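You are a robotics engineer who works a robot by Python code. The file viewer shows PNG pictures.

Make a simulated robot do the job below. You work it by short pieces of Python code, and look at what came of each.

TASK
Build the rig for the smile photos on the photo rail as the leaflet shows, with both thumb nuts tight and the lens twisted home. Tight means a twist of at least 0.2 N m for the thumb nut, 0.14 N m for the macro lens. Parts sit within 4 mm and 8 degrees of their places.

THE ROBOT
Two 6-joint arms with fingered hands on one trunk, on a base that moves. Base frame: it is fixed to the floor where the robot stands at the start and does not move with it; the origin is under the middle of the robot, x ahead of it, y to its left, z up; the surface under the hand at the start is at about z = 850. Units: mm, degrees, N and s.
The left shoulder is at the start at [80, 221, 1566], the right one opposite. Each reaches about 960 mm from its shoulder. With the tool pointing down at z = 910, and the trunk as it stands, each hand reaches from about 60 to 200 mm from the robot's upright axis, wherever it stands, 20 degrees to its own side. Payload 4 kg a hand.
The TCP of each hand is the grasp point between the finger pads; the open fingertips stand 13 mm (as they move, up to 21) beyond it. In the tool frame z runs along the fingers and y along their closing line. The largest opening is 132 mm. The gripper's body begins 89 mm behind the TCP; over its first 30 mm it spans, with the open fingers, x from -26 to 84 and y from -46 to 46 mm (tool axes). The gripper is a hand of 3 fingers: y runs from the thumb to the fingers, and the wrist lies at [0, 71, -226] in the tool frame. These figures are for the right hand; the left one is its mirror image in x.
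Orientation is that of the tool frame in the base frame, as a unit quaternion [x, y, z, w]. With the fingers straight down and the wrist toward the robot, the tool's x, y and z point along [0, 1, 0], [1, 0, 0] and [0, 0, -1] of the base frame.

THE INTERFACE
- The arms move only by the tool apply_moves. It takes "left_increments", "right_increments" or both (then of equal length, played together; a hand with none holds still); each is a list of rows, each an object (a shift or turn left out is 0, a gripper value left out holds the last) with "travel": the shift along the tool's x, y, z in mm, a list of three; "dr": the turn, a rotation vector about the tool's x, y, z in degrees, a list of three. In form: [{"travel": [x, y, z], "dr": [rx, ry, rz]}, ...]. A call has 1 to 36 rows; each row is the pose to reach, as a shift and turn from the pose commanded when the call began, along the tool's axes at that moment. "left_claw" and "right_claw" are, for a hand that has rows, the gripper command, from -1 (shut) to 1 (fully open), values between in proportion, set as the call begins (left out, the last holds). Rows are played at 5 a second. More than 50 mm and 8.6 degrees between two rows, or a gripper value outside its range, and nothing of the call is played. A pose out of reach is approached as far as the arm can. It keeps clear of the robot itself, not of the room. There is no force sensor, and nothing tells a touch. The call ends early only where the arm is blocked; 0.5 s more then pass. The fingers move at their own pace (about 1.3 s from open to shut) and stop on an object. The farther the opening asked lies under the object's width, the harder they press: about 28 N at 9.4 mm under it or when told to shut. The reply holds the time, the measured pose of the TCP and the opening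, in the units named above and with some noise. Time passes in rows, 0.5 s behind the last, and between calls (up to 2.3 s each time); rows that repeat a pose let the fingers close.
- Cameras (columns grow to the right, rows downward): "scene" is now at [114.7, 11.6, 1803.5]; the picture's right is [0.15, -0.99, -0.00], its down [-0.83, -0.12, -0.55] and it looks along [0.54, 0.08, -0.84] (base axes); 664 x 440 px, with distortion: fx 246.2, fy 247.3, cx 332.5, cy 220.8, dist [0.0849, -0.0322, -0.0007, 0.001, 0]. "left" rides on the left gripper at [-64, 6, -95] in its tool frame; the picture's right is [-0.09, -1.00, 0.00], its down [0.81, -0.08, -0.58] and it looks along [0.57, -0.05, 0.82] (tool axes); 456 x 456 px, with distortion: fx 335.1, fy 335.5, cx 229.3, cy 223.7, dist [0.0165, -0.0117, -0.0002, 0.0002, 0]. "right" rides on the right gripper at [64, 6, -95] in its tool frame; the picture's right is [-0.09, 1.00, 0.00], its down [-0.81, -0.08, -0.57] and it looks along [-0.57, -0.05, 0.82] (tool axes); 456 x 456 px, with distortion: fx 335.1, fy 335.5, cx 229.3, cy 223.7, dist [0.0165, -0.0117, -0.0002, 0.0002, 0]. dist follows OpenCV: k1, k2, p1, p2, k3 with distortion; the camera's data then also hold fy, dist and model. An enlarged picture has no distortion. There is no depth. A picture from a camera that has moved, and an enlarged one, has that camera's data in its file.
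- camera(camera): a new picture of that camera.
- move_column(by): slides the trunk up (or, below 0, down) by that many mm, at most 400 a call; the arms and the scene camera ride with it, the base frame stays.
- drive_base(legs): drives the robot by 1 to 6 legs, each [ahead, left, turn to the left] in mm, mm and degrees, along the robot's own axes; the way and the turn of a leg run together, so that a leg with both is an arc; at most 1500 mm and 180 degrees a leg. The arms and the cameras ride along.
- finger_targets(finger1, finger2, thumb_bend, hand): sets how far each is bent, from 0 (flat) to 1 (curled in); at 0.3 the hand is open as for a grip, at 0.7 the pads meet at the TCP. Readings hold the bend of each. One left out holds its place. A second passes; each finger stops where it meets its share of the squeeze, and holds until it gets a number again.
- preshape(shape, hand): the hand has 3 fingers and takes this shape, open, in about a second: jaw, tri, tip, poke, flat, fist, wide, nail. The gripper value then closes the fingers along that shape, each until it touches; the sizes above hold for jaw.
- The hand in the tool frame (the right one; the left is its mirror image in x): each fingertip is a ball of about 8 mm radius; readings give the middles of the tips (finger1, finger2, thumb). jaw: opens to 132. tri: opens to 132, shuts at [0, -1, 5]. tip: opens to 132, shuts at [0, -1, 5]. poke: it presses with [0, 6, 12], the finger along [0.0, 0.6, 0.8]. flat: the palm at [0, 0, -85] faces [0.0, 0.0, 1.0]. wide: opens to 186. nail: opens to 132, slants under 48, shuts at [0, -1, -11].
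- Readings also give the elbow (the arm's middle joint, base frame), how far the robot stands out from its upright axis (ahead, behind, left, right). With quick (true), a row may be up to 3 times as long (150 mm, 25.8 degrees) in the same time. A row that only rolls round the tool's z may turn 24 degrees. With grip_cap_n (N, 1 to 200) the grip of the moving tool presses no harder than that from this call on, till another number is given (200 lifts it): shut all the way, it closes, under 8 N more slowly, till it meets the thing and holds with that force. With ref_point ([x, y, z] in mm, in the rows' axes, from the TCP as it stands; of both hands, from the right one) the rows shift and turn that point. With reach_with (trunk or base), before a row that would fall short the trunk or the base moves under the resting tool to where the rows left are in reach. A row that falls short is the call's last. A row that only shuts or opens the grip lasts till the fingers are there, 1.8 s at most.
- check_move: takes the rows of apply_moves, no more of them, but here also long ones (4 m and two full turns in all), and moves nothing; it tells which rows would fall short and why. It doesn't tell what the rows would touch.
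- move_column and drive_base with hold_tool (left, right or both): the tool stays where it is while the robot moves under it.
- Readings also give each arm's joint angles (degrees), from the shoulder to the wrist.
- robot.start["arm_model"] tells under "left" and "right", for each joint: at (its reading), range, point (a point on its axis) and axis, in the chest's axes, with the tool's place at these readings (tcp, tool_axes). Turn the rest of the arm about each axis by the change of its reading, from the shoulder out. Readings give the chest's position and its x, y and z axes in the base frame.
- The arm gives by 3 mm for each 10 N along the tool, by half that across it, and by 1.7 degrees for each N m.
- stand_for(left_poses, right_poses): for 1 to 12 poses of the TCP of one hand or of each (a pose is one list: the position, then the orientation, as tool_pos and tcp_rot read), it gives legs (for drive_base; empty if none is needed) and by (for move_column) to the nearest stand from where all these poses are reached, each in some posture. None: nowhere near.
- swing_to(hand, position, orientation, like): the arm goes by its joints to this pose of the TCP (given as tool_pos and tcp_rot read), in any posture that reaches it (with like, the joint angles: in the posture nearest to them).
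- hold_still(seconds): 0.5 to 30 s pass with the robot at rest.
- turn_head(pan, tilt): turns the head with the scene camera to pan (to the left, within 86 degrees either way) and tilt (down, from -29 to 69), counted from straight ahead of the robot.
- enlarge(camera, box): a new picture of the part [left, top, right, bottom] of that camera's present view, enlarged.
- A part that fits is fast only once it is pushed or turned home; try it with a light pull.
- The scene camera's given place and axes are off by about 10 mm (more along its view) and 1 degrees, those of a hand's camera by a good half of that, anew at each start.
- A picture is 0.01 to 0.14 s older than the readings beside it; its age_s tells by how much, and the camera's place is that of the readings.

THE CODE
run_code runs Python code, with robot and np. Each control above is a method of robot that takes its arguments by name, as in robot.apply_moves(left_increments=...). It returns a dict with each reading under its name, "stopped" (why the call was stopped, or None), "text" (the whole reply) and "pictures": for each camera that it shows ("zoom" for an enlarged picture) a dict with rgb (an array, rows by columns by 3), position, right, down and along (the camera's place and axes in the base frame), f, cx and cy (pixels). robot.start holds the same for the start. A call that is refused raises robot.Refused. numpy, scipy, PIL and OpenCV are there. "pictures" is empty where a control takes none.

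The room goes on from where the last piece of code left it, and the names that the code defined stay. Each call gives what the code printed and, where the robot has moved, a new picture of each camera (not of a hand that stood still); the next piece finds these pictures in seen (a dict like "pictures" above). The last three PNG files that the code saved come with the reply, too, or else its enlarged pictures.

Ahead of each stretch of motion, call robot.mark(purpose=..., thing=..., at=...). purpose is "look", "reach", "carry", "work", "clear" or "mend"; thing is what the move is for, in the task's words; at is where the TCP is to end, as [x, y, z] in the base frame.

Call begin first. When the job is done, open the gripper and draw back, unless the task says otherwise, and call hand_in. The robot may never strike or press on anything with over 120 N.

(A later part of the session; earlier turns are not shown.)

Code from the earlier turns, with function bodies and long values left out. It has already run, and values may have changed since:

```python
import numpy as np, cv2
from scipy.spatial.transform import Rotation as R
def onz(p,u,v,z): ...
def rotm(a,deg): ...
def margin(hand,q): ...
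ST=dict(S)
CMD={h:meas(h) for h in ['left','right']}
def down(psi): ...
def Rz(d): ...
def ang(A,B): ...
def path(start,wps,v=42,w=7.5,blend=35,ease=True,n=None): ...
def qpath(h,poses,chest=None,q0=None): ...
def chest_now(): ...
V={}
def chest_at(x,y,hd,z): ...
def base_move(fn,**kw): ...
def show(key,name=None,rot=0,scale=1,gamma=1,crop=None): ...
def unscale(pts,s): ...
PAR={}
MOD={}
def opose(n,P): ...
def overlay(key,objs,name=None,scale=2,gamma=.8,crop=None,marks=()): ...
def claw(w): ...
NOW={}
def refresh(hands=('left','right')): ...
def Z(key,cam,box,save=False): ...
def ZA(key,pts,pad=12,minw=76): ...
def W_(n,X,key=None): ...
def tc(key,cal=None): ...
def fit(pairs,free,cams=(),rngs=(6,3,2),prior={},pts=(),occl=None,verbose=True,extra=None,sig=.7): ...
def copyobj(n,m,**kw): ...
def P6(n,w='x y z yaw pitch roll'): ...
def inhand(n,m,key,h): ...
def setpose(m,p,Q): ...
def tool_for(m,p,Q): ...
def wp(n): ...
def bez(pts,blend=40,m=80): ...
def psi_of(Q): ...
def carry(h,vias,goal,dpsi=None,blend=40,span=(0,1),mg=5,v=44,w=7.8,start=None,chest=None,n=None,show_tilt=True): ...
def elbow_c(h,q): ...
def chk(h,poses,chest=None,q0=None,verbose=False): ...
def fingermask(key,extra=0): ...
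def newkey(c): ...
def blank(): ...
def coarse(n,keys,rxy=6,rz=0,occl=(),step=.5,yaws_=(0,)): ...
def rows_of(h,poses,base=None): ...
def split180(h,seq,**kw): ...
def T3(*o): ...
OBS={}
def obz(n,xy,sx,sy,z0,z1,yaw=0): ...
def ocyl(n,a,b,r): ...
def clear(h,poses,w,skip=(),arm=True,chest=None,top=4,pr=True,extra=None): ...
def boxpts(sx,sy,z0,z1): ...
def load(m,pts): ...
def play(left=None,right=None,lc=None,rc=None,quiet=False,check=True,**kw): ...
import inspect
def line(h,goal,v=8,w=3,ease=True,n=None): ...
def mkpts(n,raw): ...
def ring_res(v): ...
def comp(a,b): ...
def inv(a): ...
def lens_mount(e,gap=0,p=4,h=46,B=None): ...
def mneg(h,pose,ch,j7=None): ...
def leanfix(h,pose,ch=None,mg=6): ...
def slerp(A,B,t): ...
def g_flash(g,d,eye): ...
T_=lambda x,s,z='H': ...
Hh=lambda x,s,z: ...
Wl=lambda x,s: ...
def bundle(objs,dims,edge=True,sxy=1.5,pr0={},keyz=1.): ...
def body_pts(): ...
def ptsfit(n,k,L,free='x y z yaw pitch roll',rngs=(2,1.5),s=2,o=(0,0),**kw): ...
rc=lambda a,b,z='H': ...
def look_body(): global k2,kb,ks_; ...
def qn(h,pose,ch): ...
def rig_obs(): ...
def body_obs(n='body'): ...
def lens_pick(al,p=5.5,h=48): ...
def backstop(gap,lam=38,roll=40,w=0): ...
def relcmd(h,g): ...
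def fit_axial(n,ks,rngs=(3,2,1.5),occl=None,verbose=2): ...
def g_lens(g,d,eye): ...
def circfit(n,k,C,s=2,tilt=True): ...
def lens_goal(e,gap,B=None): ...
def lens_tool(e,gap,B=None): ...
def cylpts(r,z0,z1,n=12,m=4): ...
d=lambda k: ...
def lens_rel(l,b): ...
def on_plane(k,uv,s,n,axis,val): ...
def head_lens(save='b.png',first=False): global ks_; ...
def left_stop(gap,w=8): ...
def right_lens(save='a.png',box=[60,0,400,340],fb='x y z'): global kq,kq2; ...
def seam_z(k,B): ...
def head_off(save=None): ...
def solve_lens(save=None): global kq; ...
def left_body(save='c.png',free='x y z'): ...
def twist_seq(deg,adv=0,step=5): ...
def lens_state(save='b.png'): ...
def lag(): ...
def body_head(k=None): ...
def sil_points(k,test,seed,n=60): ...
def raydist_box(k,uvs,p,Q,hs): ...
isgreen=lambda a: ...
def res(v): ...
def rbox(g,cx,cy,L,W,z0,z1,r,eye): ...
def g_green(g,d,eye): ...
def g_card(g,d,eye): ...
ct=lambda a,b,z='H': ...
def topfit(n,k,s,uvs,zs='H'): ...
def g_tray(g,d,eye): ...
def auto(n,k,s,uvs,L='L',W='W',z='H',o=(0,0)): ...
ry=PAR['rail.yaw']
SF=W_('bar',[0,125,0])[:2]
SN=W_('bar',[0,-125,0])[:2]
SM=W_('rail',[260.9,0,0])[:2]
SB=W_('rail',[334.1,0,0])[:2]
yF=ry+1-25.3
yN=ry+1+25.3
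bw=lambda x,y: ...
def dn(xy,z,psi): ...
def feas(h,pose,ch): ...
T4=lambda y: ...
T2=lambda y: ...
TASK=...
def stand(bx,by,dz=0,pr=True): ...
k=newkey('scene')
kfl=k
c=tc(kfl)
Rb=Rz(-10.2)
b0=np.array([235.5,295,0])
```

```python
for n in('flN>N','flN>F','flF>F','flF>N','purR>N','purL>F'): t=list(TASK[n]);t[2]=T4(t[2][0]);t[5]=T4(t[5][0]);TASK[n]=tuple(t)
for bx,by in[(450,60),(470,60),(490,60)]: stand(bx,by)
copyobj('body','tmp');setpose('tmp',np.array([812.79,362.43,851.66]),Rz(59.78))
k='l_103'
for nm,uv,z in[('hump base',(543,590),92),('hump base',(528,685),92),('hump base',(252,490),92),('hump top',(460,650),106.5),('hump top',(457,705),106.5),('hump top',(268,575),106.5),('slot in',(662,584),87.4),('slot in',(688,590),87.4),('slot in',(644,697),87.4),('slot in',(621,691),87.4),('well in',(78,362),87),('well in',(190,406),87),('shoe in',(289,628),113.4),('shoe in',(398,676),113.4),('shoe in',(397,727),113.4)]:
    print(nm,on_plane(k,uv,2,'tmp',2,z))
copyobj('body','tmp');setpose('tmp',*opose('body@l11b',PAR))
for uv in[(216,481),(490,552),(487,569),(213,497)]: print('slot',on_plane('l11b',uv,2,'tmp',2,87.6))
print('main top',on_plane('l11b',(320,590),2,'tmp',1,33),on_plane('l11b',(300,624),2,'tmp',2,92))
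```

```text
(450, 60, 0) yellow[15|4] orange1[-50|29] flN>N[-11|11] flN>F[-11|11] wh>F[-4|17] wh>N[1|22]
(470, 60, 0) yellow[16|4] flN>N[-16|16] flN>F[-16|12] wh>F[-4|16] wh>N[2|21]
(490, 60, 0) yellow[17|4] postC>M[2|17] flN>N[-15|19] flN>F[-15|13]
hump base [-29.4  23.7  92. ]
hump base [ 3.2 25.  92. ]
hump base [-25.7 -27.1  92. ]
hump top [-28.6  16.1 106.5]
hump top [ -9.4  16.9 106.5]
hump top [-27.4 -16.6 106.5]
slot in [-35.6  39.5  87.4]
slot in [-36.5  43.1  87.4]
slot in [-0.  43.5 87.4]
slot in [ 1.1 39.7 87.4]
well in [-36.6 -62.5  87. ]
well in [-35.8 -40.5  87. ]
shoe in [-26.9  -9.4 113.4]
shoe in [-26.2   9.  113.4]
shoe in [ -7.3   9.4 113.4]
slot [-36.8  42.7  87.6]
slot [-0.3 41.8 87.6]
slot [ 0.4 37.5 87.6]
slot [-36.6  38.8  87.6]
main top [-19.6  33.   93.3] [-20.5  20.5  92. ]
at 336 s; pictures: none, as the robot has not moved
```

```python
def body_obs(n='body'):
    y=PAR[n+'.yaw'];z=wp(n)[0][2];xy=lambda a,b:W_(n,[a,b,0])[:2]
    obz('body',xy(-18.3,-9.3),44.6,114.3,z+12,z+88.4,y);obz('bodymain',xy(-18.3,0),45,69,z+12,z+93.3,y)
    obz('bodyhump',xy(-18,0),41,47,z+88,z+98,y);obz('bodyhump2',xy(-18,0),37,41,z+88,z+102.5,y);obz('bodyhump3',xy(-18,0),34,36,z+88,z+106.5,y);obz('bodyshoe',xy(-18,0),25,25,z+100,z+114.5,y);obz('bodyeye',xy(-44,0),9,27,z+79,z+101,y)
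    ocyl('bodyring',W_(n,[3,0,55.5]),W_(n,[12.2,0,55.5]),33);ocyl('bodylens',W_(n,[12,0,55.5]),W_(n,[106,0,55.5]),32.6)
body_obs()
for n in('lens','lensm','cards','cstand','green','postA','postB','postC','tray','purL'): OBS.pop(n,None)
def box_obs(name,n,L,W,z0,z1,c=(0,0)): obz(name,W_(n,[c[0],c[1],0])[:2],L,W,wp(n)[0][2]+z0,wp(n)[0][2]+z1,np.degrees(np.arctan2(wp(n)[1][1,0],wp(n)[1][0,0])))
box_obs('cstand','cst',24,211,0,21.3);box_obs('yel','yel',4,36,0,43.5);box_obs('wh1','wh1',4,47.5,0,66);box_obs('wh2','wh2',4,47.5,0,66);box_obs('green','green',34,34,0,32)
for n in'ABC': box_obs('post'+n,'p'+n,20,20,0,68)
box_obs('tray','tray',57,57,0,29);box_obs('purL','purL',32,22,0,34)
def grip(c,psi,lean=0,side=0,zt=4.7):
    Q=down(psi)@rotm([1,0,0],side)@rotm([0,1,0],lean);return np.array(c,float)-zt*Q[:,2],Q
CH=chest_at(470,60,-10.5,1584)
def slot_pose(depth,flip): return comp(wp('body'),(np.array([-18.2,41.7,88.4-depth]),Rz(90+180*flip)))
for psi in(0,180):
  for lean in(-25,-12,0,12,25):
    G=grip([0,0,43.3-5-12*abs(np.sin(np.radians(lean)))],psi,lean);pk=comp(wp('yel'),G);s='psi %d lean %d pick %.0f lift %.0f cl %.0f |'%(psi,lean,feas('right',pk,CH),feas('right',(pk[0]+[0,0,25],pk[1]),CH),clear('right',[pk],30,skip=('yel',),arm=False,pr=False))
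    for flip in(0,1):
        dm=max([d_ for d_ in range(0,25) if clear('right',[comp(slot_pose(d_,flip),G)],11,arm=False,pr=False)>1]+[-1]);pl=comp(slot_pose(-8,flip),G)
        s+=' yaw %.0f over %.0f depth %d |'%(psi_of(pl[1]),feas('right',pl,CH),dm)
    print(s)
```

```text
psi 0 lean -25 pick -50 lift -50 cl 6 | yaw -14 over -9 depth 10 | yaw 166 over 21 depth 3 |
psi 0 lean -12 pick -50 lift -50 cl 7 | yaw -14 over -7 depth 13 | yaw 166 over 11 depth 9 |
psi 0 lean 0 pick -50 lift -50 cl 7 | yaw -14 over -4 depth 16 | yaw 166 over 3 depth 14 |
psi 0 lean 12 pick -50 lift -50 cl 7 | yaw -14 over 2 depth 13 | yaw 166 over -2 depth 9 |
psi 0 lean 25 pick -50 lift -50 cl 6 | yaw -14 over 9 depth 10 | yaw 166 over -4 depth 3 |
psi 180 lean -25 pick 36 lift 30 cl 7 | yaw 166 over 21 depth 3 | yaw -14 over -9 depth 10 |
psi 180 lean -12 pick 26 lift 22 cl 11 | yaw 166 over 11 depth 9 | yaw -14 over -7 depth 13 |
psi 180 lean 0 pick 15 lift 14 cl 14 | yaw 166 over 3 depth 14 | yaw -14 over -4 depth 16 |
psi 180 lean 12 pick 2 lift 3 cl 11 | yaw 166 over -2 depth 9 | yaw -14 over 2 depth 13 |
psi 180 lean 25 pick -0 lift -4 cl 7 | yaw 166 over -4 depth 3 | yaw -14 over 9 depth 10 |
at 336 s; pictures: none, as the robot has not moved
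```

```python
TB=np.array([470,60,0.]);leg=Rz(-10.2).T@(TB-np.array([235.5,295,0]));shift=TB-np.array([235.5,295,0]);print(leg);CH=chest_at(469,58,-10.2,1584)
Gy=grip([0,0,43.3-6.3],180,-6);gy=comp(wp('yel'),Gy);preY=(gy[0]+[0,0,85]-shift,gy[1])
p,Q=CMD['right'];b1=(p-Q[:,2]*58+[0,0,6],Q)
pR=path((p,Q),[b1],v=22,ease=False)+carry('right',[b1[0]+[-25,-60,55],np.array([680,-90,1040.])],preY,dpsi=-178,start=b1,span=(0.0,.97),v=40,w=8.2,mg=4)
a=chk('right',pR);b=clear('right',pR[1:],86,top=4)
clear('right',[(preY[0]+shift*t,preY[1]) for t in np.linspace(0,1,25)],40,arm=False)
for psi in T4(6.5): print(psi,'pick %.0f'%feas('left',dn((774.5,535.3),912,psi),CH),'wait %.0f %.0f'%(feas('left',dn((774.5,535.3),965,psi),CH),feas('left',dn((774.5,535.3),965,psi),chest_now())))
for psi in T4(yF): print('F',round(psi),qn('left',dn(SF,960,psi),CH))
for psi in T4(yN): print('N',round(psi),qn('left',dn(SN,960,psi),CH))
for psi in T4(-20): print('B',round(psi),qn('left',dn((797,603),912,psi),CH))
```

```text
[ 272.4 -189.8    0. ]
right rows 29 min margin 7 at 13 max step 8 elbow 246 minJ4 82 end q [ 19.   11.3   0.   81.8  19.3 -56.8 158.7]
clear right [('bodylens', (13.5, 't0', 0)), ('riser', (18.3, 't0', 0)), ('body', (33.2, 't1', 0)), ('bodyhump3', (33.9, 'f0', 0))]
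clear right [('wh2', (51.8, 't0', 20)), ('counter', (59.7, 'f0', 24)), ('yel', (70.3, 't0', 22)), ('wallB', (75.7, 't1', 24))]
6.5 pick 1 wait -7 -13
96.5 pick -1 wait -9 19
186.5 pick 8 wait 6 -5
276.5 pick 6 wait 4 17
F -127 m 13 e251 [-43, -7, 0, 99, -39, -102, -79]
F -37 m-17 e253 [-30, 2, 0, 90, 3, -132, 4]
F 53 m 18 e247 [-18, -8, 0, 101, 40, -97, 85]
F 143 m -2 e271 [-32, -20, 0, 110, -4, -51, -174]
N -76 m-14 e344 [-75, -24, 0, 113, 8, -129, 11]
N 14 m 21 e365 [-53, -34, 0, 119, 39, -94, 77]
N 104 m 18 e472 [-89, -45, 0, 123, -22, -42, -146]
N 194 m  6 e400 [-101, -30, 0, 117, -34, -109, -60]
B -20 m 17 e337 [58, 8, 0, 75, -37, -98, -68]
B 70 m -4 e390 [70, 16, 0, 63, 8, -119, 12]
B 160 m 29 e305 [78, 3, 0, 81, 40, -84, 88]
B 250 m 13 e246 [65, -6, 0, 91, -14, -46, -159]
at 336 s; pictures: none, as the robot has not moved
```

```python
p,Q=CMD['left'];xb=wp('body')[1][:,0];b1=(p-xb*22+[0,0,4],Q);gA=dn((774.5,535.3),965,-83.5)
pL=path((p,Q),[b1],v=11,ease=False)+carry('left',[b1[0]-xb*45+[0,0,20],np.array([770,450,990.])],gA,start=b1,v=30,w=6,mg=4)
c=chk('left',pL);d_=clear('left',pL[1:],40);print(len(pL))
for t in np.linspace(0,1,6): print('%.0f'%feas('left',gA,chest_at(*(np.array([235,294])+shift[:2]*t),-10.2,1584)),end=' ')
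if a and b>10 and c and d_>4:
    robot.mark(purpose='clear',thing='macro lens',at=(CMD['right'][0]-CMD['right'][1][:,2]*58).tolist())
    play(left=pL[:3],right=pR[:3],quiet=True)
    robot.mark(purpose='reach',thing='memory card',at=preY[0].tolist())
    play(left=pL[3:],right=pR[3:],lc=claw(44),rc=claw(32))
    ks_=newkey('scene');ZA(ks_,[W_('body',[20,0,40])],pad=18,minw=60);coarse('body',[ks_],2,0);fit([('body',ks_)],P6('body','x y yaw roll pitch'),rngs=(2,1.5),verbose=2);overlay(ks_,['body'],'b.png',2,.6)
```

```text
left rows 21 min margin 16 at 2 max step 8 elbow 245 minJ4 83 end q [  5.8   8.6   0.   83.1 -39.9 -98.4 -82.5]
clear left [('bodyeye', (9.5, 'f0', 0)), ('bodymain', (10.3, 'f0', 0)), ('body', (10.5, 'f0', 0)), ('bodyhump', (19.9, 'f1', 0))]
21
17 20 24 14 7 3 left pos [776.3 535.6 965.7] err [1.8 0.3 0.7] rot err [-0.22, -0.29, -0.26] w 42.9 t 343.8
right pos [ 739.6 -150.9  980.4] err [ 2.3 -2.1  0.5] rot err [0.13, -0.13, 0.45] w 32.7 t 343.8
body.x=732.55(0.11)  body.y=201.14(0.09)  body.yaw=-103.24(0.07)  body.roll=0.10(0.07)  body.pitch=-0.65(0.08)
at 344 s; pictures: scene, right, left, b.png
```

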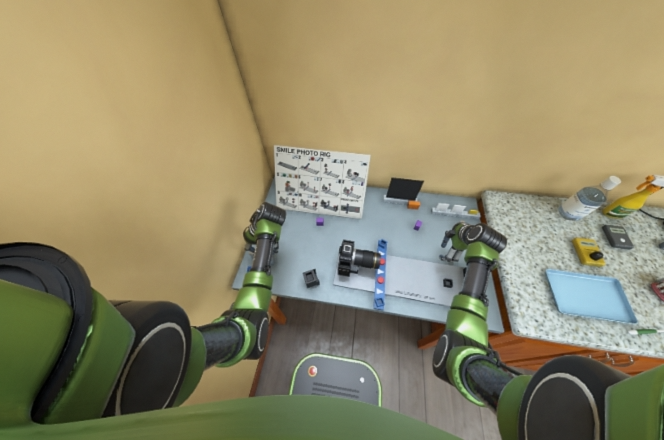

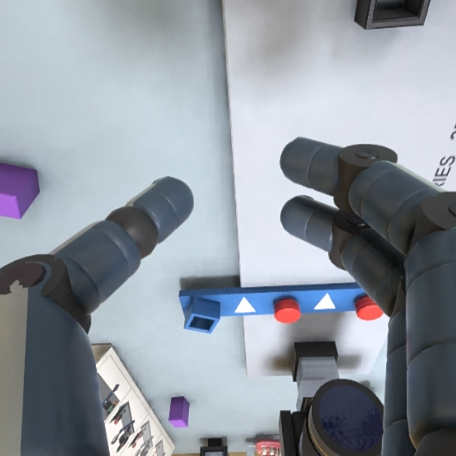

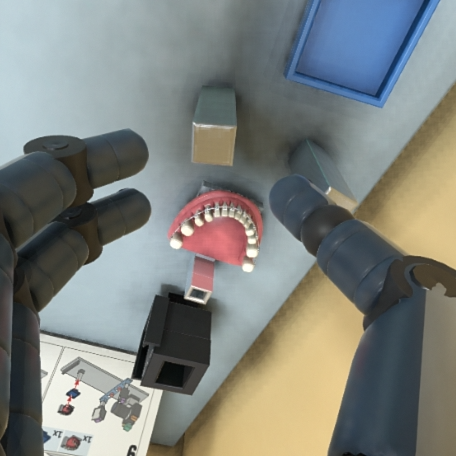

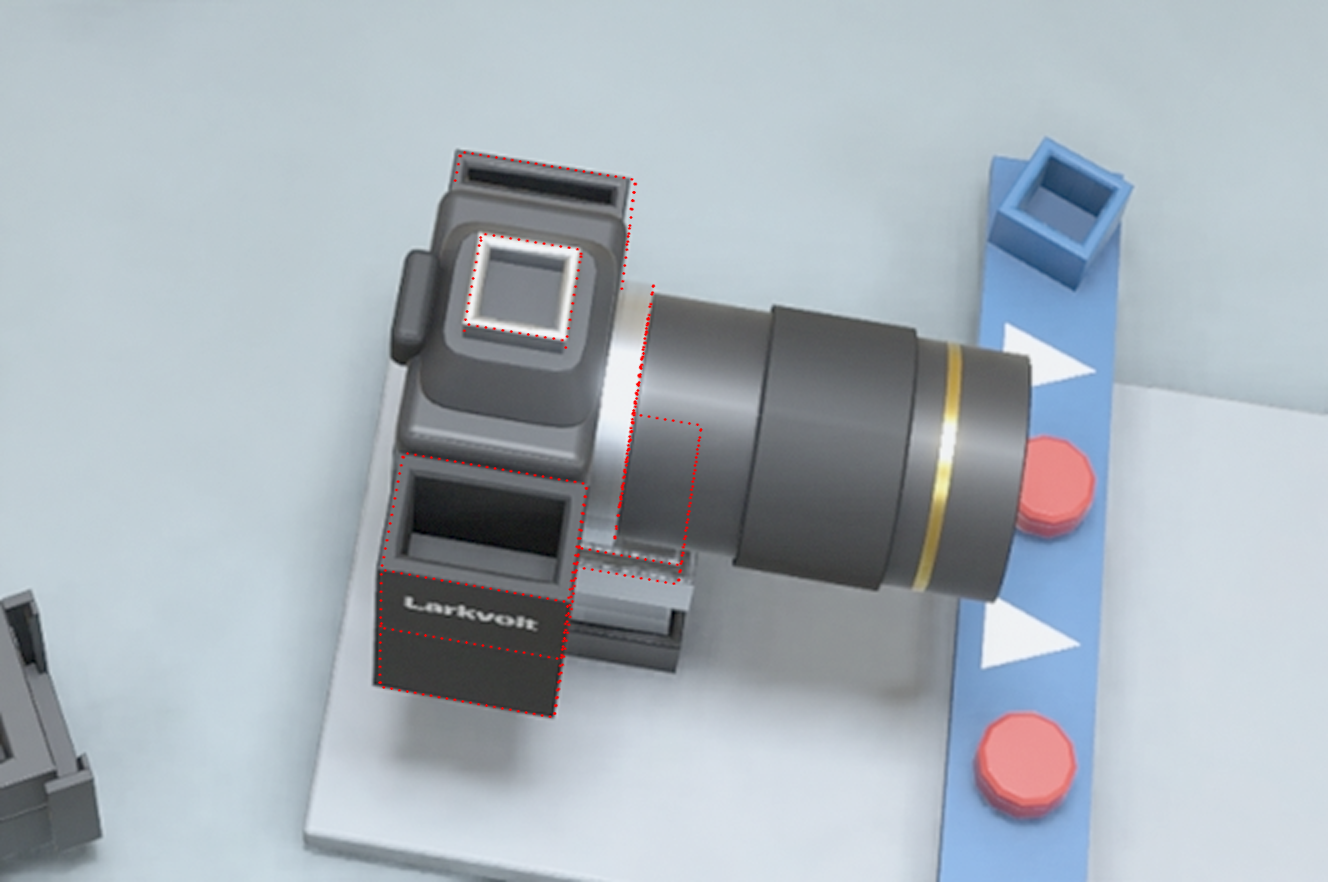

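```python
Z('l46j','left',[150,170,290,310]);Z('l46f','left',[115,285,235,405]);Z('l46p','left',[160,70,270,180]);Z('l46t','left',[275,0,445,170])
print(qn('left',gA,CH))
robot.mark(purpose='reach',thing='memory card',at=(preY[0]+shift).tolist())
base_move(robot.drive_base,legs=[[float(leg[0]),float(leg[1]),0]],hold_tool='left');refresh()
kq=newkey('right');Z(kq,'right',[0,0,456,456]);overlay(kq,['yel','wh1','wh2','cst'],'a.png',2,.9)
```

```text
m 40 e191 [55, -15, 0, 107, -33, -68, -123]
[466.7, 56.0, -10.4] [465.3, 56.7, 1583.5] t 351.0
left [771.9, 536.0, 966.0] [0.998, 0.056, 0.001, 0.002]
right [971.2, -387.5, 979.5] [-0.637, 0.769, 0.034, 0.041]
at 351 s; pictures: scene, right, a.png
```

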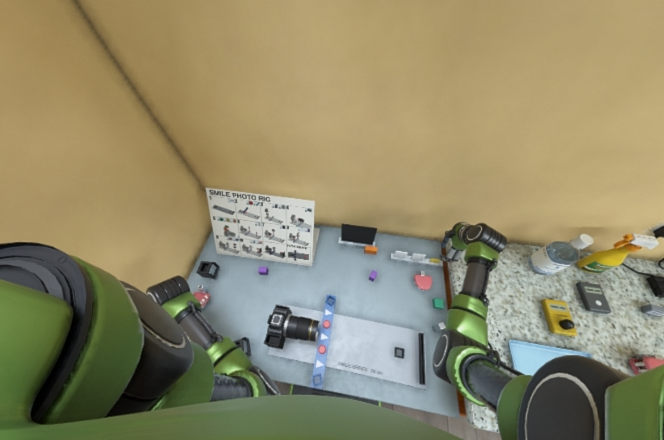

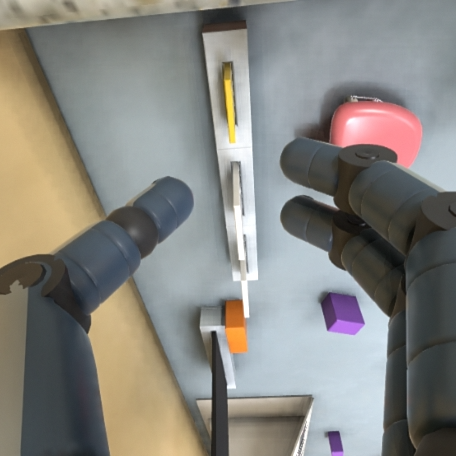

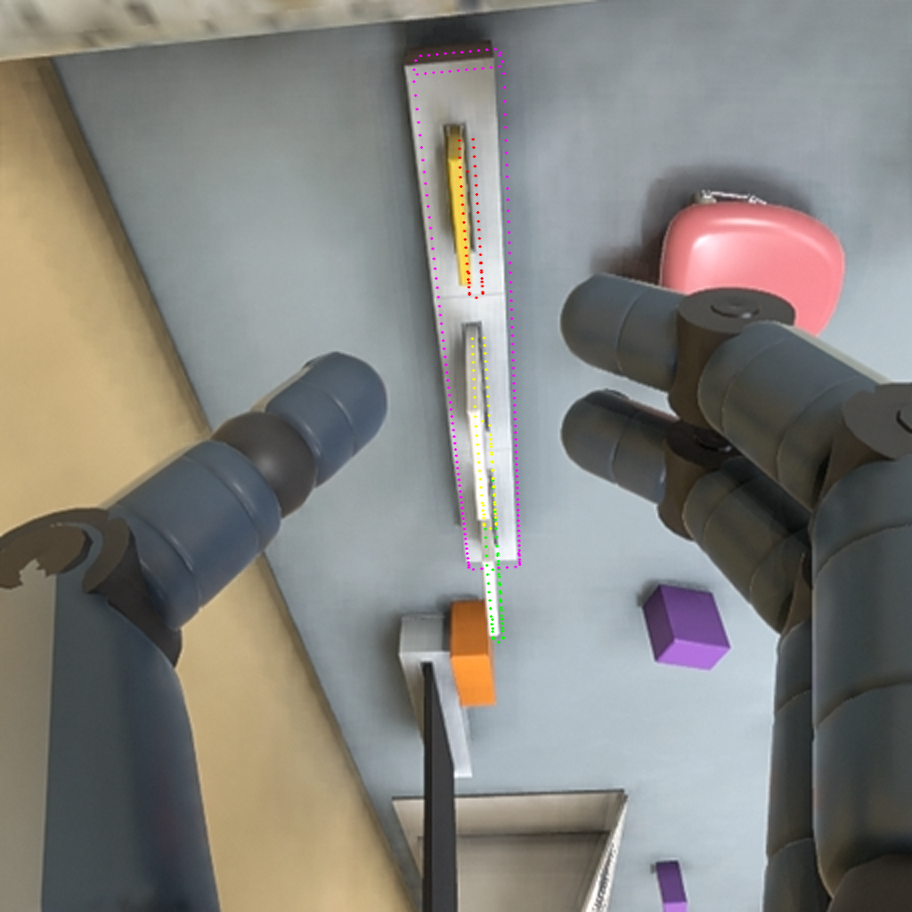

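```python
Z('r47y','right',[170,10,320,160]);Z('r47o','right',[180,285,290,395]);Z('r47j','right',[315,80,435,200]);Z('r47p','right',[305,275,381,351]);Z('r47w','right',[160,150,330,320])
copyobj('cst','cstR');ptsfit('cstR',kq,auto('cst',kq,2,[(404,66),(494,62),(517,561),(469,562)]),free='x y z yaw',prior={'cstR.z':(850.3,1.5)},verbose=2)
sh_=wp('cstR')[0]-wp('cst')[0]
for n in('yel','wh1','wh2'): setpose(n,wp(n)[0]+sh_,wp(n)[1])
copyobj('cstR','cst');overlay('r47y',['yel','cst'],'a.png',2,.9);show('r47o','b.png',0,2,.9)
```

```text
cstR.x=987.45(0.08)  cstR.y=-316.96(0.17)  cstR.z=847.80(0.54)  cstR.yaw=-10.82(0.06)
at 351 s; pictures: a.png, b.png
```

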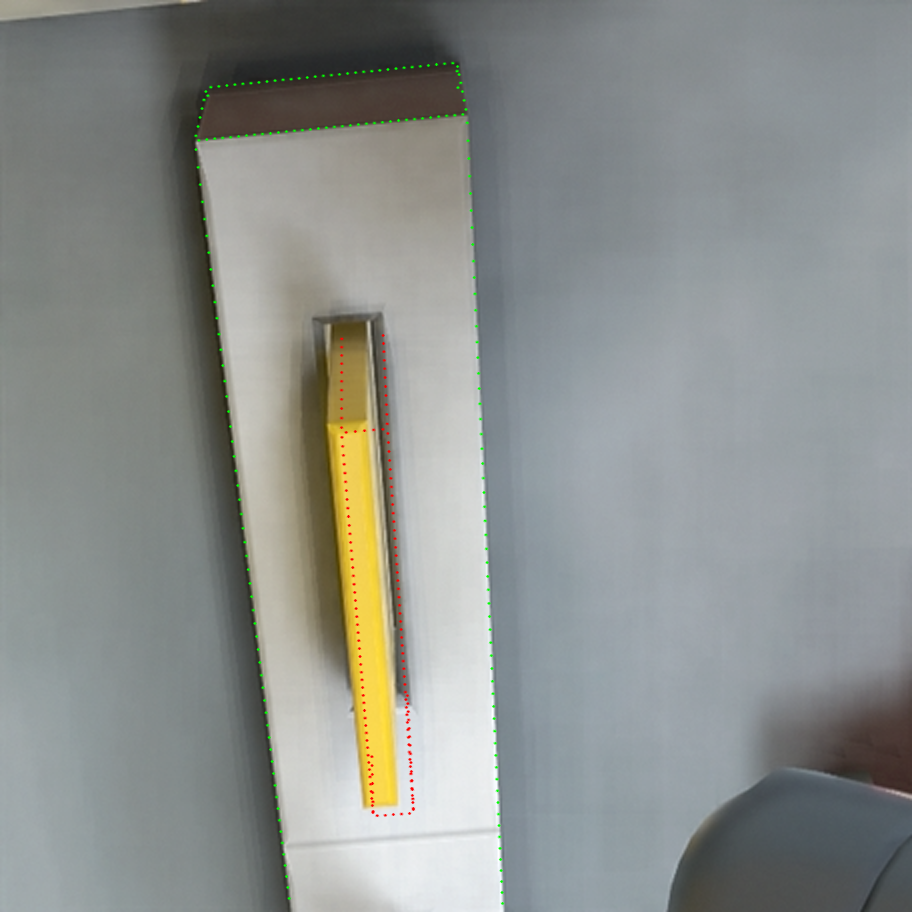

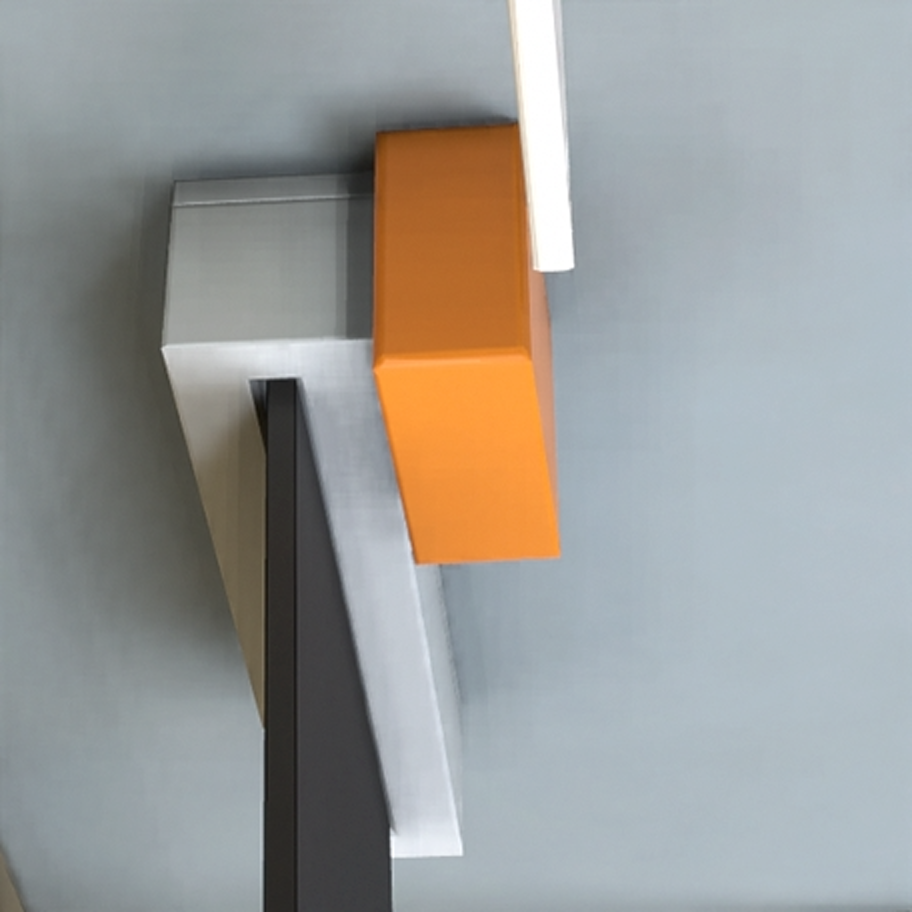

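```python
PAR['yel:T']=3.1
ptsfit('yel','r47y',auto('yel','r47y',2,[(327,423),(366,421),(398,805),(364,807)],'T','W'),free='x y z yaw',prior={'yel.z':1.},verbose=2,occl=['yel','cst'])
gy=comp(wp('yel'),Gy);g=relcmd('right',gy);seq=line('right',g,22)
a=chk('right',seq);b=clear('right',seq,30,skip=('yel',))
robot.mark(purpose='reach',thing='memory card',at=gy[0].tolist())
play(right=seq,rc=claw(22))
kq=newkey('right');Z(kq,'right',[140,80,340,280]);fingermask(kq);coarse('yel',[kq],2,2,occl=['yel','cst']);fit([('yel',kq)],P6('yel','x y z yaw'),rngs=(3,2,1.5),occl=['yel','cst'],verbose=2)
overlay(kq,['yel','cst'],'a.png',2,.9);print(comp(inv(wp('yel')),NOW['right'])[0],Gy[0])
```

```text
yel.x=974.25(0.08)  yel.y=-386.47(0.29)  yel.z=851.02(0.65)  yel.yaw=-10.98(0.10)
right rows 6 min margin 15 at 0 max step 4 elbow 342 minJ4 62 end q [ 18.7  15.1   0.   61.7  24.5 -41.5 150.8]
clear right [('cstand', (9.3, 'f0', 5)), ('ujaw', (20.1, 'f1', 5)), ('table', (28.0, 'f0', 5)), ('counter', (28.3, 'f2', 5))]
right pos [ 974.8 -388.2  894. ] err [ 0.7 -1.3  1.4] rot err [0.08, -0.05, 0.2] w 21.6 t 352.7
yel.x=974.54(0.09)  yel.y=-391.06(0.37)  yel.z=858.52(0.59)  yel.yaw=-10.99(0.06)
[-0.2  2.8 35.5] [-0.  -0.5 41.7]
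at 353 s; pictures: scene, right, a.png
```

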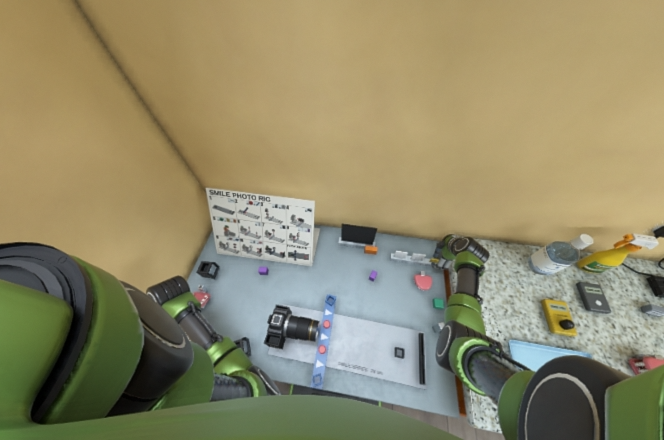

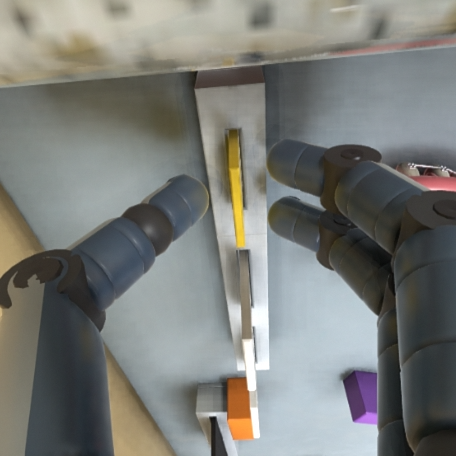

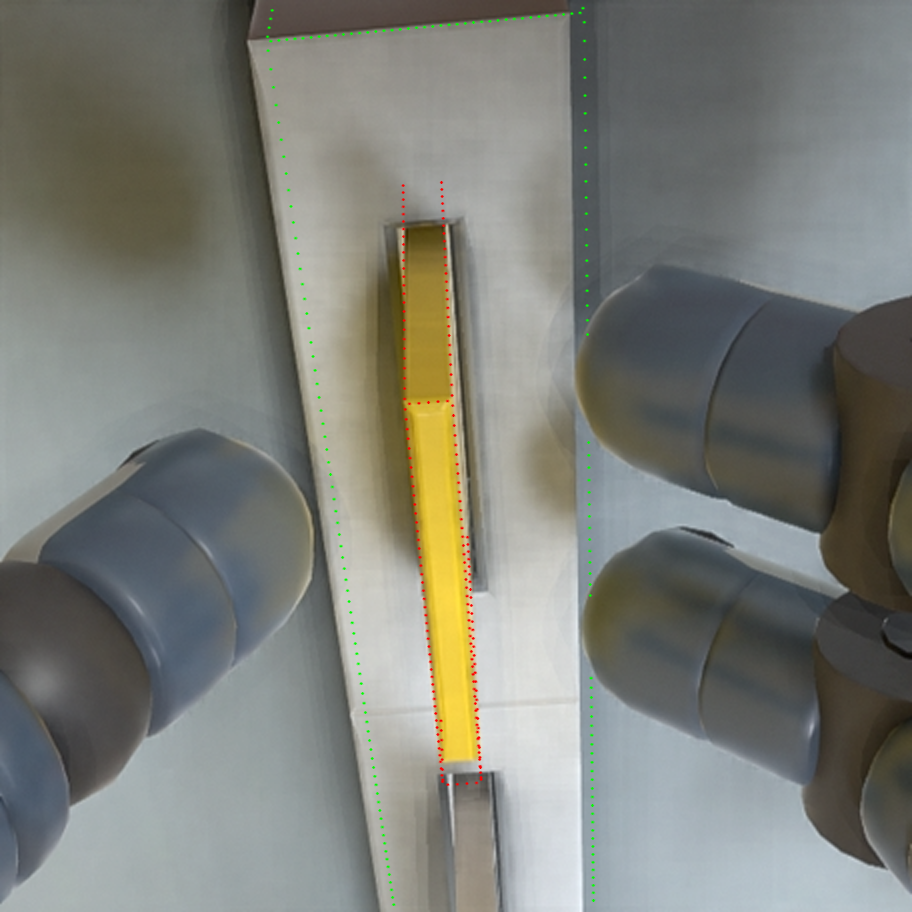

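```python
PAR['yel.z']=851;PAR['yel.y']=-386.5
ptsfit('yel',kq,auto('yel',kq,2,[(405,402),(452,401),(475,761),(443,762)],'T','W'),free='x y z yaw',rngs=None,verbose=2)
print(T3((kq,2,(428,401)),('r47y',2,(347,422))),T3((kq,2,(459,761)),('r47y',2,(381,806))))
print(comp(inv(wp('yel')),NOW['right'])[0],Gy[0]);blank()
```

```text
yel.x=975.52(0.18)  yel.y=-387.18(0.59)  yel.z=852.17(0.78)  yel.yaw=-11.16(0.37)
(array([ 971.5, -404.3,  894.8]), [0.7, 0.7]) (array([ 978.1, -369.9,  895.9]), [0.8, 0.8])
[-0.5 -1.2 41.9] [-0.  -0.5 41.7]
at 353 s; pictures: none, as the robot has not moved
```

```python
p,Q=CMD['right'];p=p+wp('yel')[1]@np.array([.4,.5,0])
play(right=[(p,Q)]*2,rc=-1);print(ST['right_fingertips'])
robot.mark(purpose='carry',thing='memory card',at=(p+[0,0,34]).tolist())
play(right=path((p,Q),[(p+[0,0,34],Q)],v=10))
k0=kq;inhand('yel','yelH',k0,'right')
kq=newkey('right');Z(kq,'right',[140,80,340,280]);fingermask(kq);overlay(kq,['yelH'],'a.png',2,.9);print(ST['right_fingertips'])
```

```text
right pos [ 974.5 -388.   894.4] err [-0.1 -1.5  1.7] rot err [0.1, -0.05, 0.18] w 0.0 t 355.0
[[12.3, 7.6, 4.6], [-11.7, 8.0, 4.5], [0.0, -5.7, 3.4]]
right pos [ 975.3 -386.2  927.5] err [0.7 0.3 0.9] rot err [0.06, -0.11, 0.3] w 0.0 t 356.3
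[[12.3, 7.6, 4.6], [-11.7, 8.0, 4.5], [0.0, -5.7, 3.4]]
at 356 s; pictures: scene, right, a.png
```

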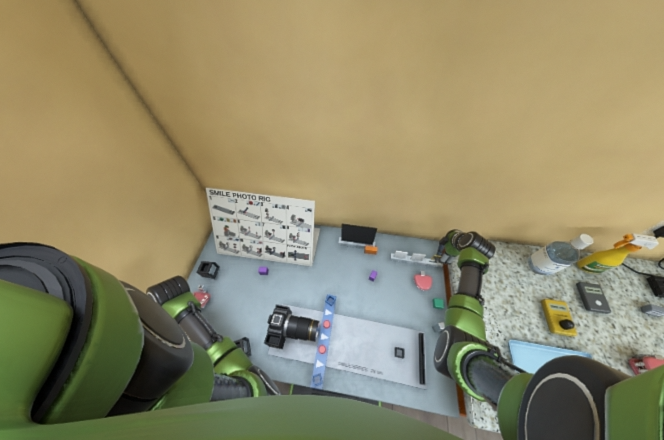

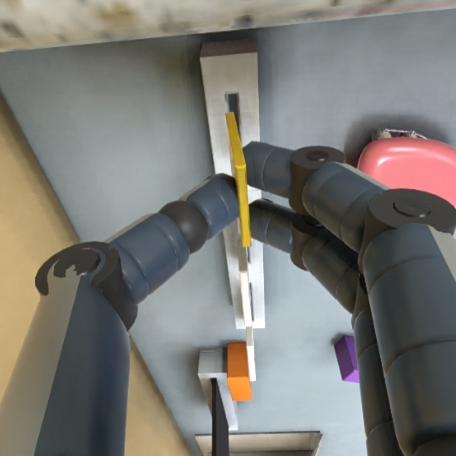

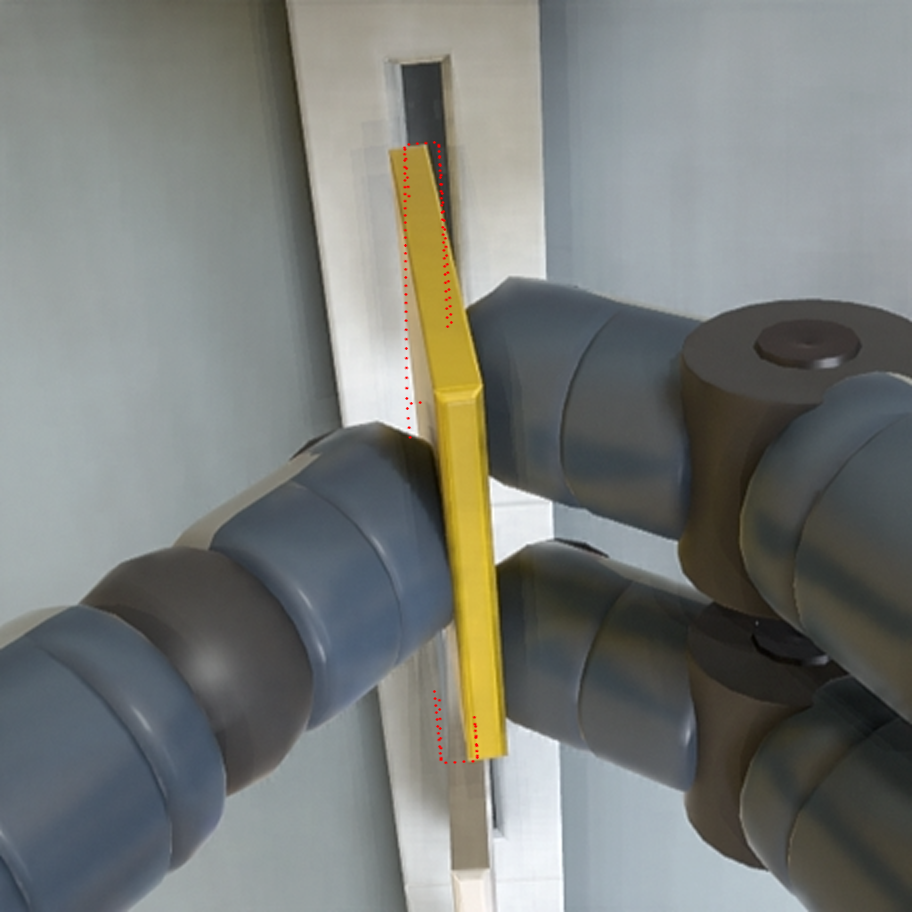

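```python
L_=[(ct(1,-1),436,389),(ct(-1,-1),481,386),(ct(-1,1),507,755),(ct(1,1),469,759),(ct(1,-1,0),389,150),(ct(-1,-1,0),427,144)]
ptsfit('yelH',kq,L_,rngs=None,verbose=2,prior={'yelH.roll':1.5});fit([('yelH',kq)],P6('yelH'),pts=mkpts('yelH',{kq:(2,(0,0),L_)}),rngs=(1.5,1.5),prior={'yelH.roll':1.5},verbose=2)
overlay(kq,['yelH'],'a.png',1.5,.9);print(np.degrees(R.from_matrix(Gy[1]@opose('yelH',PAR)[1]).as_rotvec()).round(1),inv(opose('yelH',PAR))[0])
PAR['body.roll']=PAR['body.pitch']=0;body_obs()
for flip in(0,1):
    for d_ in(-8,-2,8,12,16):
        g=tool_for('yelH',*slot_pose(d_,flip));print(flip,d_,round(psi_of(g[1])),qn('right',g,chest_now()),end=' ');clear('right',[g],11,top=2,skip=('yel',))
```

```text
yelH.x=2.85(0.33)  yelH.y=-1.50(0.23)  yelH.z=41.84(0.59)  yelH.yaw=-90.54(0.36)  yelH.pitch=4.41(0.33)  yelH.roll=175.21(0.32)
yelH.x=3.01(0.16)  yelH.y=-1.66(0.04)  yelH.z=41.46(0.29)  yelH.yaw=-89.99(0.10)  yelH.pitch=4.66(0.08)  yelH.roll=175.32(0.25)
[ 1.3 -4.6 -0.4] [ 1.7 -0.4 41.6]
0 -8 167 m 25 e198 [-69, 9, 0, 97, -32, -90, -111] clear right [('bodyshoe', (16.9, 'f0', 0)), ('bodyhump3', (20.7, 'f0', 0))]
0 -2 167 m 26 e198 [-69, 9, 0, 97, -32, -89, -111] clear right [('bodyshoe', (12.8, 'f0', 0)), ('bodyhump3', (15.3, 'f0', 0))]
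0 8 167 m 27 e199 [-69, 9, 0, 95, -32, -88, -110] clear right [('bodyshoe', (7.0, 'f1', 0)), ('bodyhump3', (7.3, 'f0', 0))]
0 12 167 m 28 e199 [-69, 9, 0, 95, -32, -87, -109] clear right [('bodyshoe', (3.9, 'f1', 0)), ('bodyhump3', (4.9, 'f0', 0))]
0 16 167 m 28 e199 [-69, 9, 0, 94, -32, -87, -109] clear right [('bodyshoe', (0.8, 'f1', 0)), ('bodyhump3', (2.7, 'f0', 0))]
1 -8 -13 m -4 e214 [-60, 21, 0, 81, 34, -119, 77] clear right [('bodyshoe', (14.1, 't0', 0)), ('bodyhump3', (18.7, 't0', 0))]
1 -2 -13 m -3 e214 [-60, 21, 0, 80, 34, -118, 76] clear right [('bodyshoe', (9.7, 't0', 0)), ('bodyhump3', (13.1, 't0', 0))]
1 8 -13 m -2 e214 [-60, 21, 0, 79, 33, -117, 75] clear right [('bodyshoe', (3.0, 't0', 0)), ('bodyhump3', (4.4, 't0', 0))]
1 12 -13 m -1 e214 [-60, 21, 0, 78, 33, -116, 75] clear right [('bodyshoe', (0.3, 't0', 0)), ('bodyhump3', (1.7, 't0', 0))]
1 16 -13 m -1 e213 [-60, 21, 0, 78, 33, -116, 74] clear right [('bodyshoe', (-2.5, 't0', 0)), ('bodyhump3', (-1.1, 't0', 0))]
at 356 s; pictures: a.png
```

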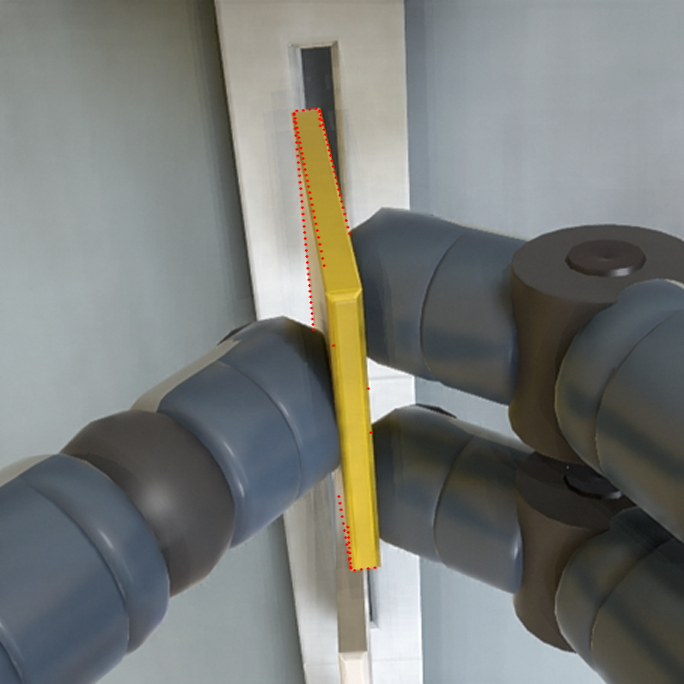

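```python
def spin(h,vias,goal,dpsi,lean,az,step=18,blend=50,pre=0,post=0):
    p0,Q0=CMD[h];p1,Q1=goal;ax=np.array([np.sin(np.radians(az)),-np.cos(np.radians(az)),0]);M=rotm(ax,lean)
    a0=psi_of(Q0);d=(psi_of(Q1)-a0+180)%360-180;d+=360*np.round((dpsi-d)/360)
    s=np.sign(d);n1=max(2,int(np.ceil(ang(Q0,M@down(a0))/6)))+pre;n3=max(2,int(np.ceil(ang(Q1,M@down(a0+d))/6)))+post;e1=s*4.5*n1;e3=s*4.5*n3
    Qa=M@down(a0+e1);Qb=M@down(a0+d-e3);n2=int(np.ceil(abs(d-e1-e3)/step))+1;w=np.ones(n2);w[0]=w[-1]=.62;u=np.cumsum(w)/w.sum()
    Qs=[slerp(Q0,Qa,t) for t in np.arange(1,n1+1)/n1]+[M@down(a0+e1+(d-e1-e3)*t) for t in u]+[slerp(Qb,Q1,t) for t in np.arange(1,n3+1)/n3]
    pp=bez([p0]+list(vias)+[p1],blend,200);L=np.r_[0,np.cumsum(np.linalg.norm(np.diff(pp,axis=0),axis=1))];N=len(Qs);w=np.ones(N);w[:2]=.45,.8;w[-3:]=.8,.55,.3;t=np.cumsum(w)/w.sum()*L[-1]
    return [(np.array([np.interp(x,L,pp[:,k]) for k in range(3)]),Q) for x,Q in zip(t,Qs)]
def cardpts(n): t=MOD[n]['type'];return boxpts(PAR[t+':T'],PAR[t+':W'],0,PAR[t+':H'])
g=tool_for('yelH',*slot_pose(-10,0));p=CMD['right'][0]
for lean,az in((18,15),(24,20),(30,20)):
    seq=spin('right',[p+[-25,25,55],np.array([900,-100,1000.]),g[0]+[45,-50,18]],g,360,lean,az)
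    print(lean,az,end=' ');a=chk('right',seq)
    if a: b=clear('right',seq,3,skip=('yel',),extra=load('yelH',cardpts('yelH')))
```

```text
18 15 right rows 27 min margin -10 at 15 max step 14 elbow 198 minJ4 76 end q [ -69.3    9.4    0.    97.6  -32.1  -90.3 -111.3]
24 20 right rows 28 min margin -4 at 15 max step 14 elbow 198 minJ4 75 end q [ -69.3    9.4    0.    97.6  -32.1  -90.3 -111.3]
30 20 right rows 30 min margin 2 at 16 max step 12 elbow 198 minJ4 75 end q [ -69.3    9.4    0.    97.6  -32.1  -90.3 -111.3]
clear right [('bodymain', (7.6, 'load', 29)), ('body', (10.0, 'load', 29)), ('bodyhump', (16.7, 'load', 29)), ('wh2', (16.8, 'load', 2))]
at 356 s; pictures: none, as the robot has not moved
```

```python
seq=spin('right',[p+[-22,22,55],np.array([930,-110,975.]),np.array([880,60,1010.]),g[0]+[40,-45,22]],g,360,29,18)
a=chk('right',seq);b=clear('right',seq[:-2],3,skip=('yel',),extra=load('yelH',cardpts('yelH')))
qs=qpath('right',seq);mm=min(margin('right',q) for q in qs)
if a and mm>3 and b>12:
    robot.mark(purpose='carry',thing='memory card',at=g[0].tolist())
    play(right=seq)
    kq=newkey('right');Z(kq,'right',[0,0,456,456]);fingermask(kq);copyobj('body','bodyR');overlay(kq,['yelH','bodyR'],'a.png',2,.6)
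```

```text
right rows 30 min margin 5 at 16 max step 12 elbow 198 minJ4 75 end q [ -69.3    9.4    0.    97.6  -32.1  -90.3 -111.3]
clear right [('wh2', (16.9, 'load', 2)), ('body', (19.8, 'load', 27)), ('cstand', (22.7, 'load', 0)), ('bodymain', (27.5, 'load', 27))]
['right hand would fall short: row 30 (row 30: joint 5 at its end (1 is at the shoulder); short by 7.0 mm and 299.0 degrees; another posture of the arm reaches the last pose; with reach_with the robot looks for a place from which the rows are in reach)']
Traceback (most recent call last):
  File "code221", line 6, in <module>
    play(right=seq)
    ~~~~^^^^^^^^^^^
  File "code103", line 10, in play
    if check and not ok_both(seq): raise RuntimeError('not in reach')
                                   ^^^^^^^^^^^^^^^^^^^^^^^^^^^^^^^^^^
RuntimeError: not in reach
at 356 s; pictures: scene
```

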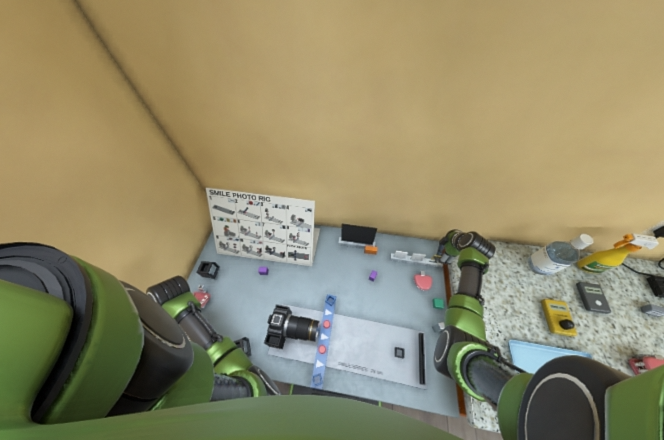

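```python
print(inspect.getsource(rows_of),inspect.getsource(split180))
cum=np.cumsum([ang(a[1],b[1]) for a,b in zip([CMD['right']]+seq,seq)]);print(cum.round(), [round(ang(CMD['right'][1],s[1])) for s in seq])
```

```text
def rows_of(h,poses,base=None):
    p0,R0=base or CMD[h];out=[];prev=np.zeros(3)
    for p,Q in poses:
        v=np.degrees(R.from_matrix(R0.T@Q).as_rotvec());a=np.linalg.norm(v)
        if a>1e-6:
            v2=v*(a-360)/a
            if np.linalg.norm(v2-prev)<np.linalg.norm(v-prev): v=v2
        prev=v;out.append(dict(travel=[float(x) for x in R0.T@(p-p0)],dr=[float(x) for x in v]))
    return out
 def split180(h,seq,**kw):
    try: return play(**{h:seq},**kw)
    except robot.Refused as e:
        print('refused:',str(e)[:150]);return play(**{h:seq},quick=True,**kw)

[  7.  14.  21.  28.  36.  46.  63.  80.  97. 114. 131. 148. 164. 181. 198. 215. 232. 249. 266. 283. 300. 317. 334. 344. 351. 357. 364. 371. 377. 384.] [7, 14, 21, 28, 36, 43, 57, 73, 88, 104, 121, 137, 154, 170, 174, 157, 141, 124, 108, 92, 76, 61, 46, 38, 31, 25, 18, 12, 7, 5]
at 356 s; pictures: none, as the robot has not moved
```

```python
robot.mark(purpose='carry',thing='memory card',at=g[0].tolist())
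play(right=seq[:14],quiet=True);play(right=seq[14:])
kq=newkey('right');Z(kq,'right',[0,0,456,456]);fingermask(kq);copyobj('body','bodyR');overlay(kq,['yelH','bodyR'],'a.png',2,.6)
```

```text
Traceback (most recent call last):
  File "code223", line 2, in <module>
    play(right=seq[:14],quiet=True);play(right=seq[14:])
    ~~~~^^^^^^^^^^^^^^^^^^^^^^^^^^^
  File "code103", line 18, in play
    r=upd(robot.apply_moves(**a))
          ~~~~~~~~~~~~~~~~~^^^^^
Refused: row 6 steps farther than a row can; nothing moved
at 356 s; pictures: scene
```

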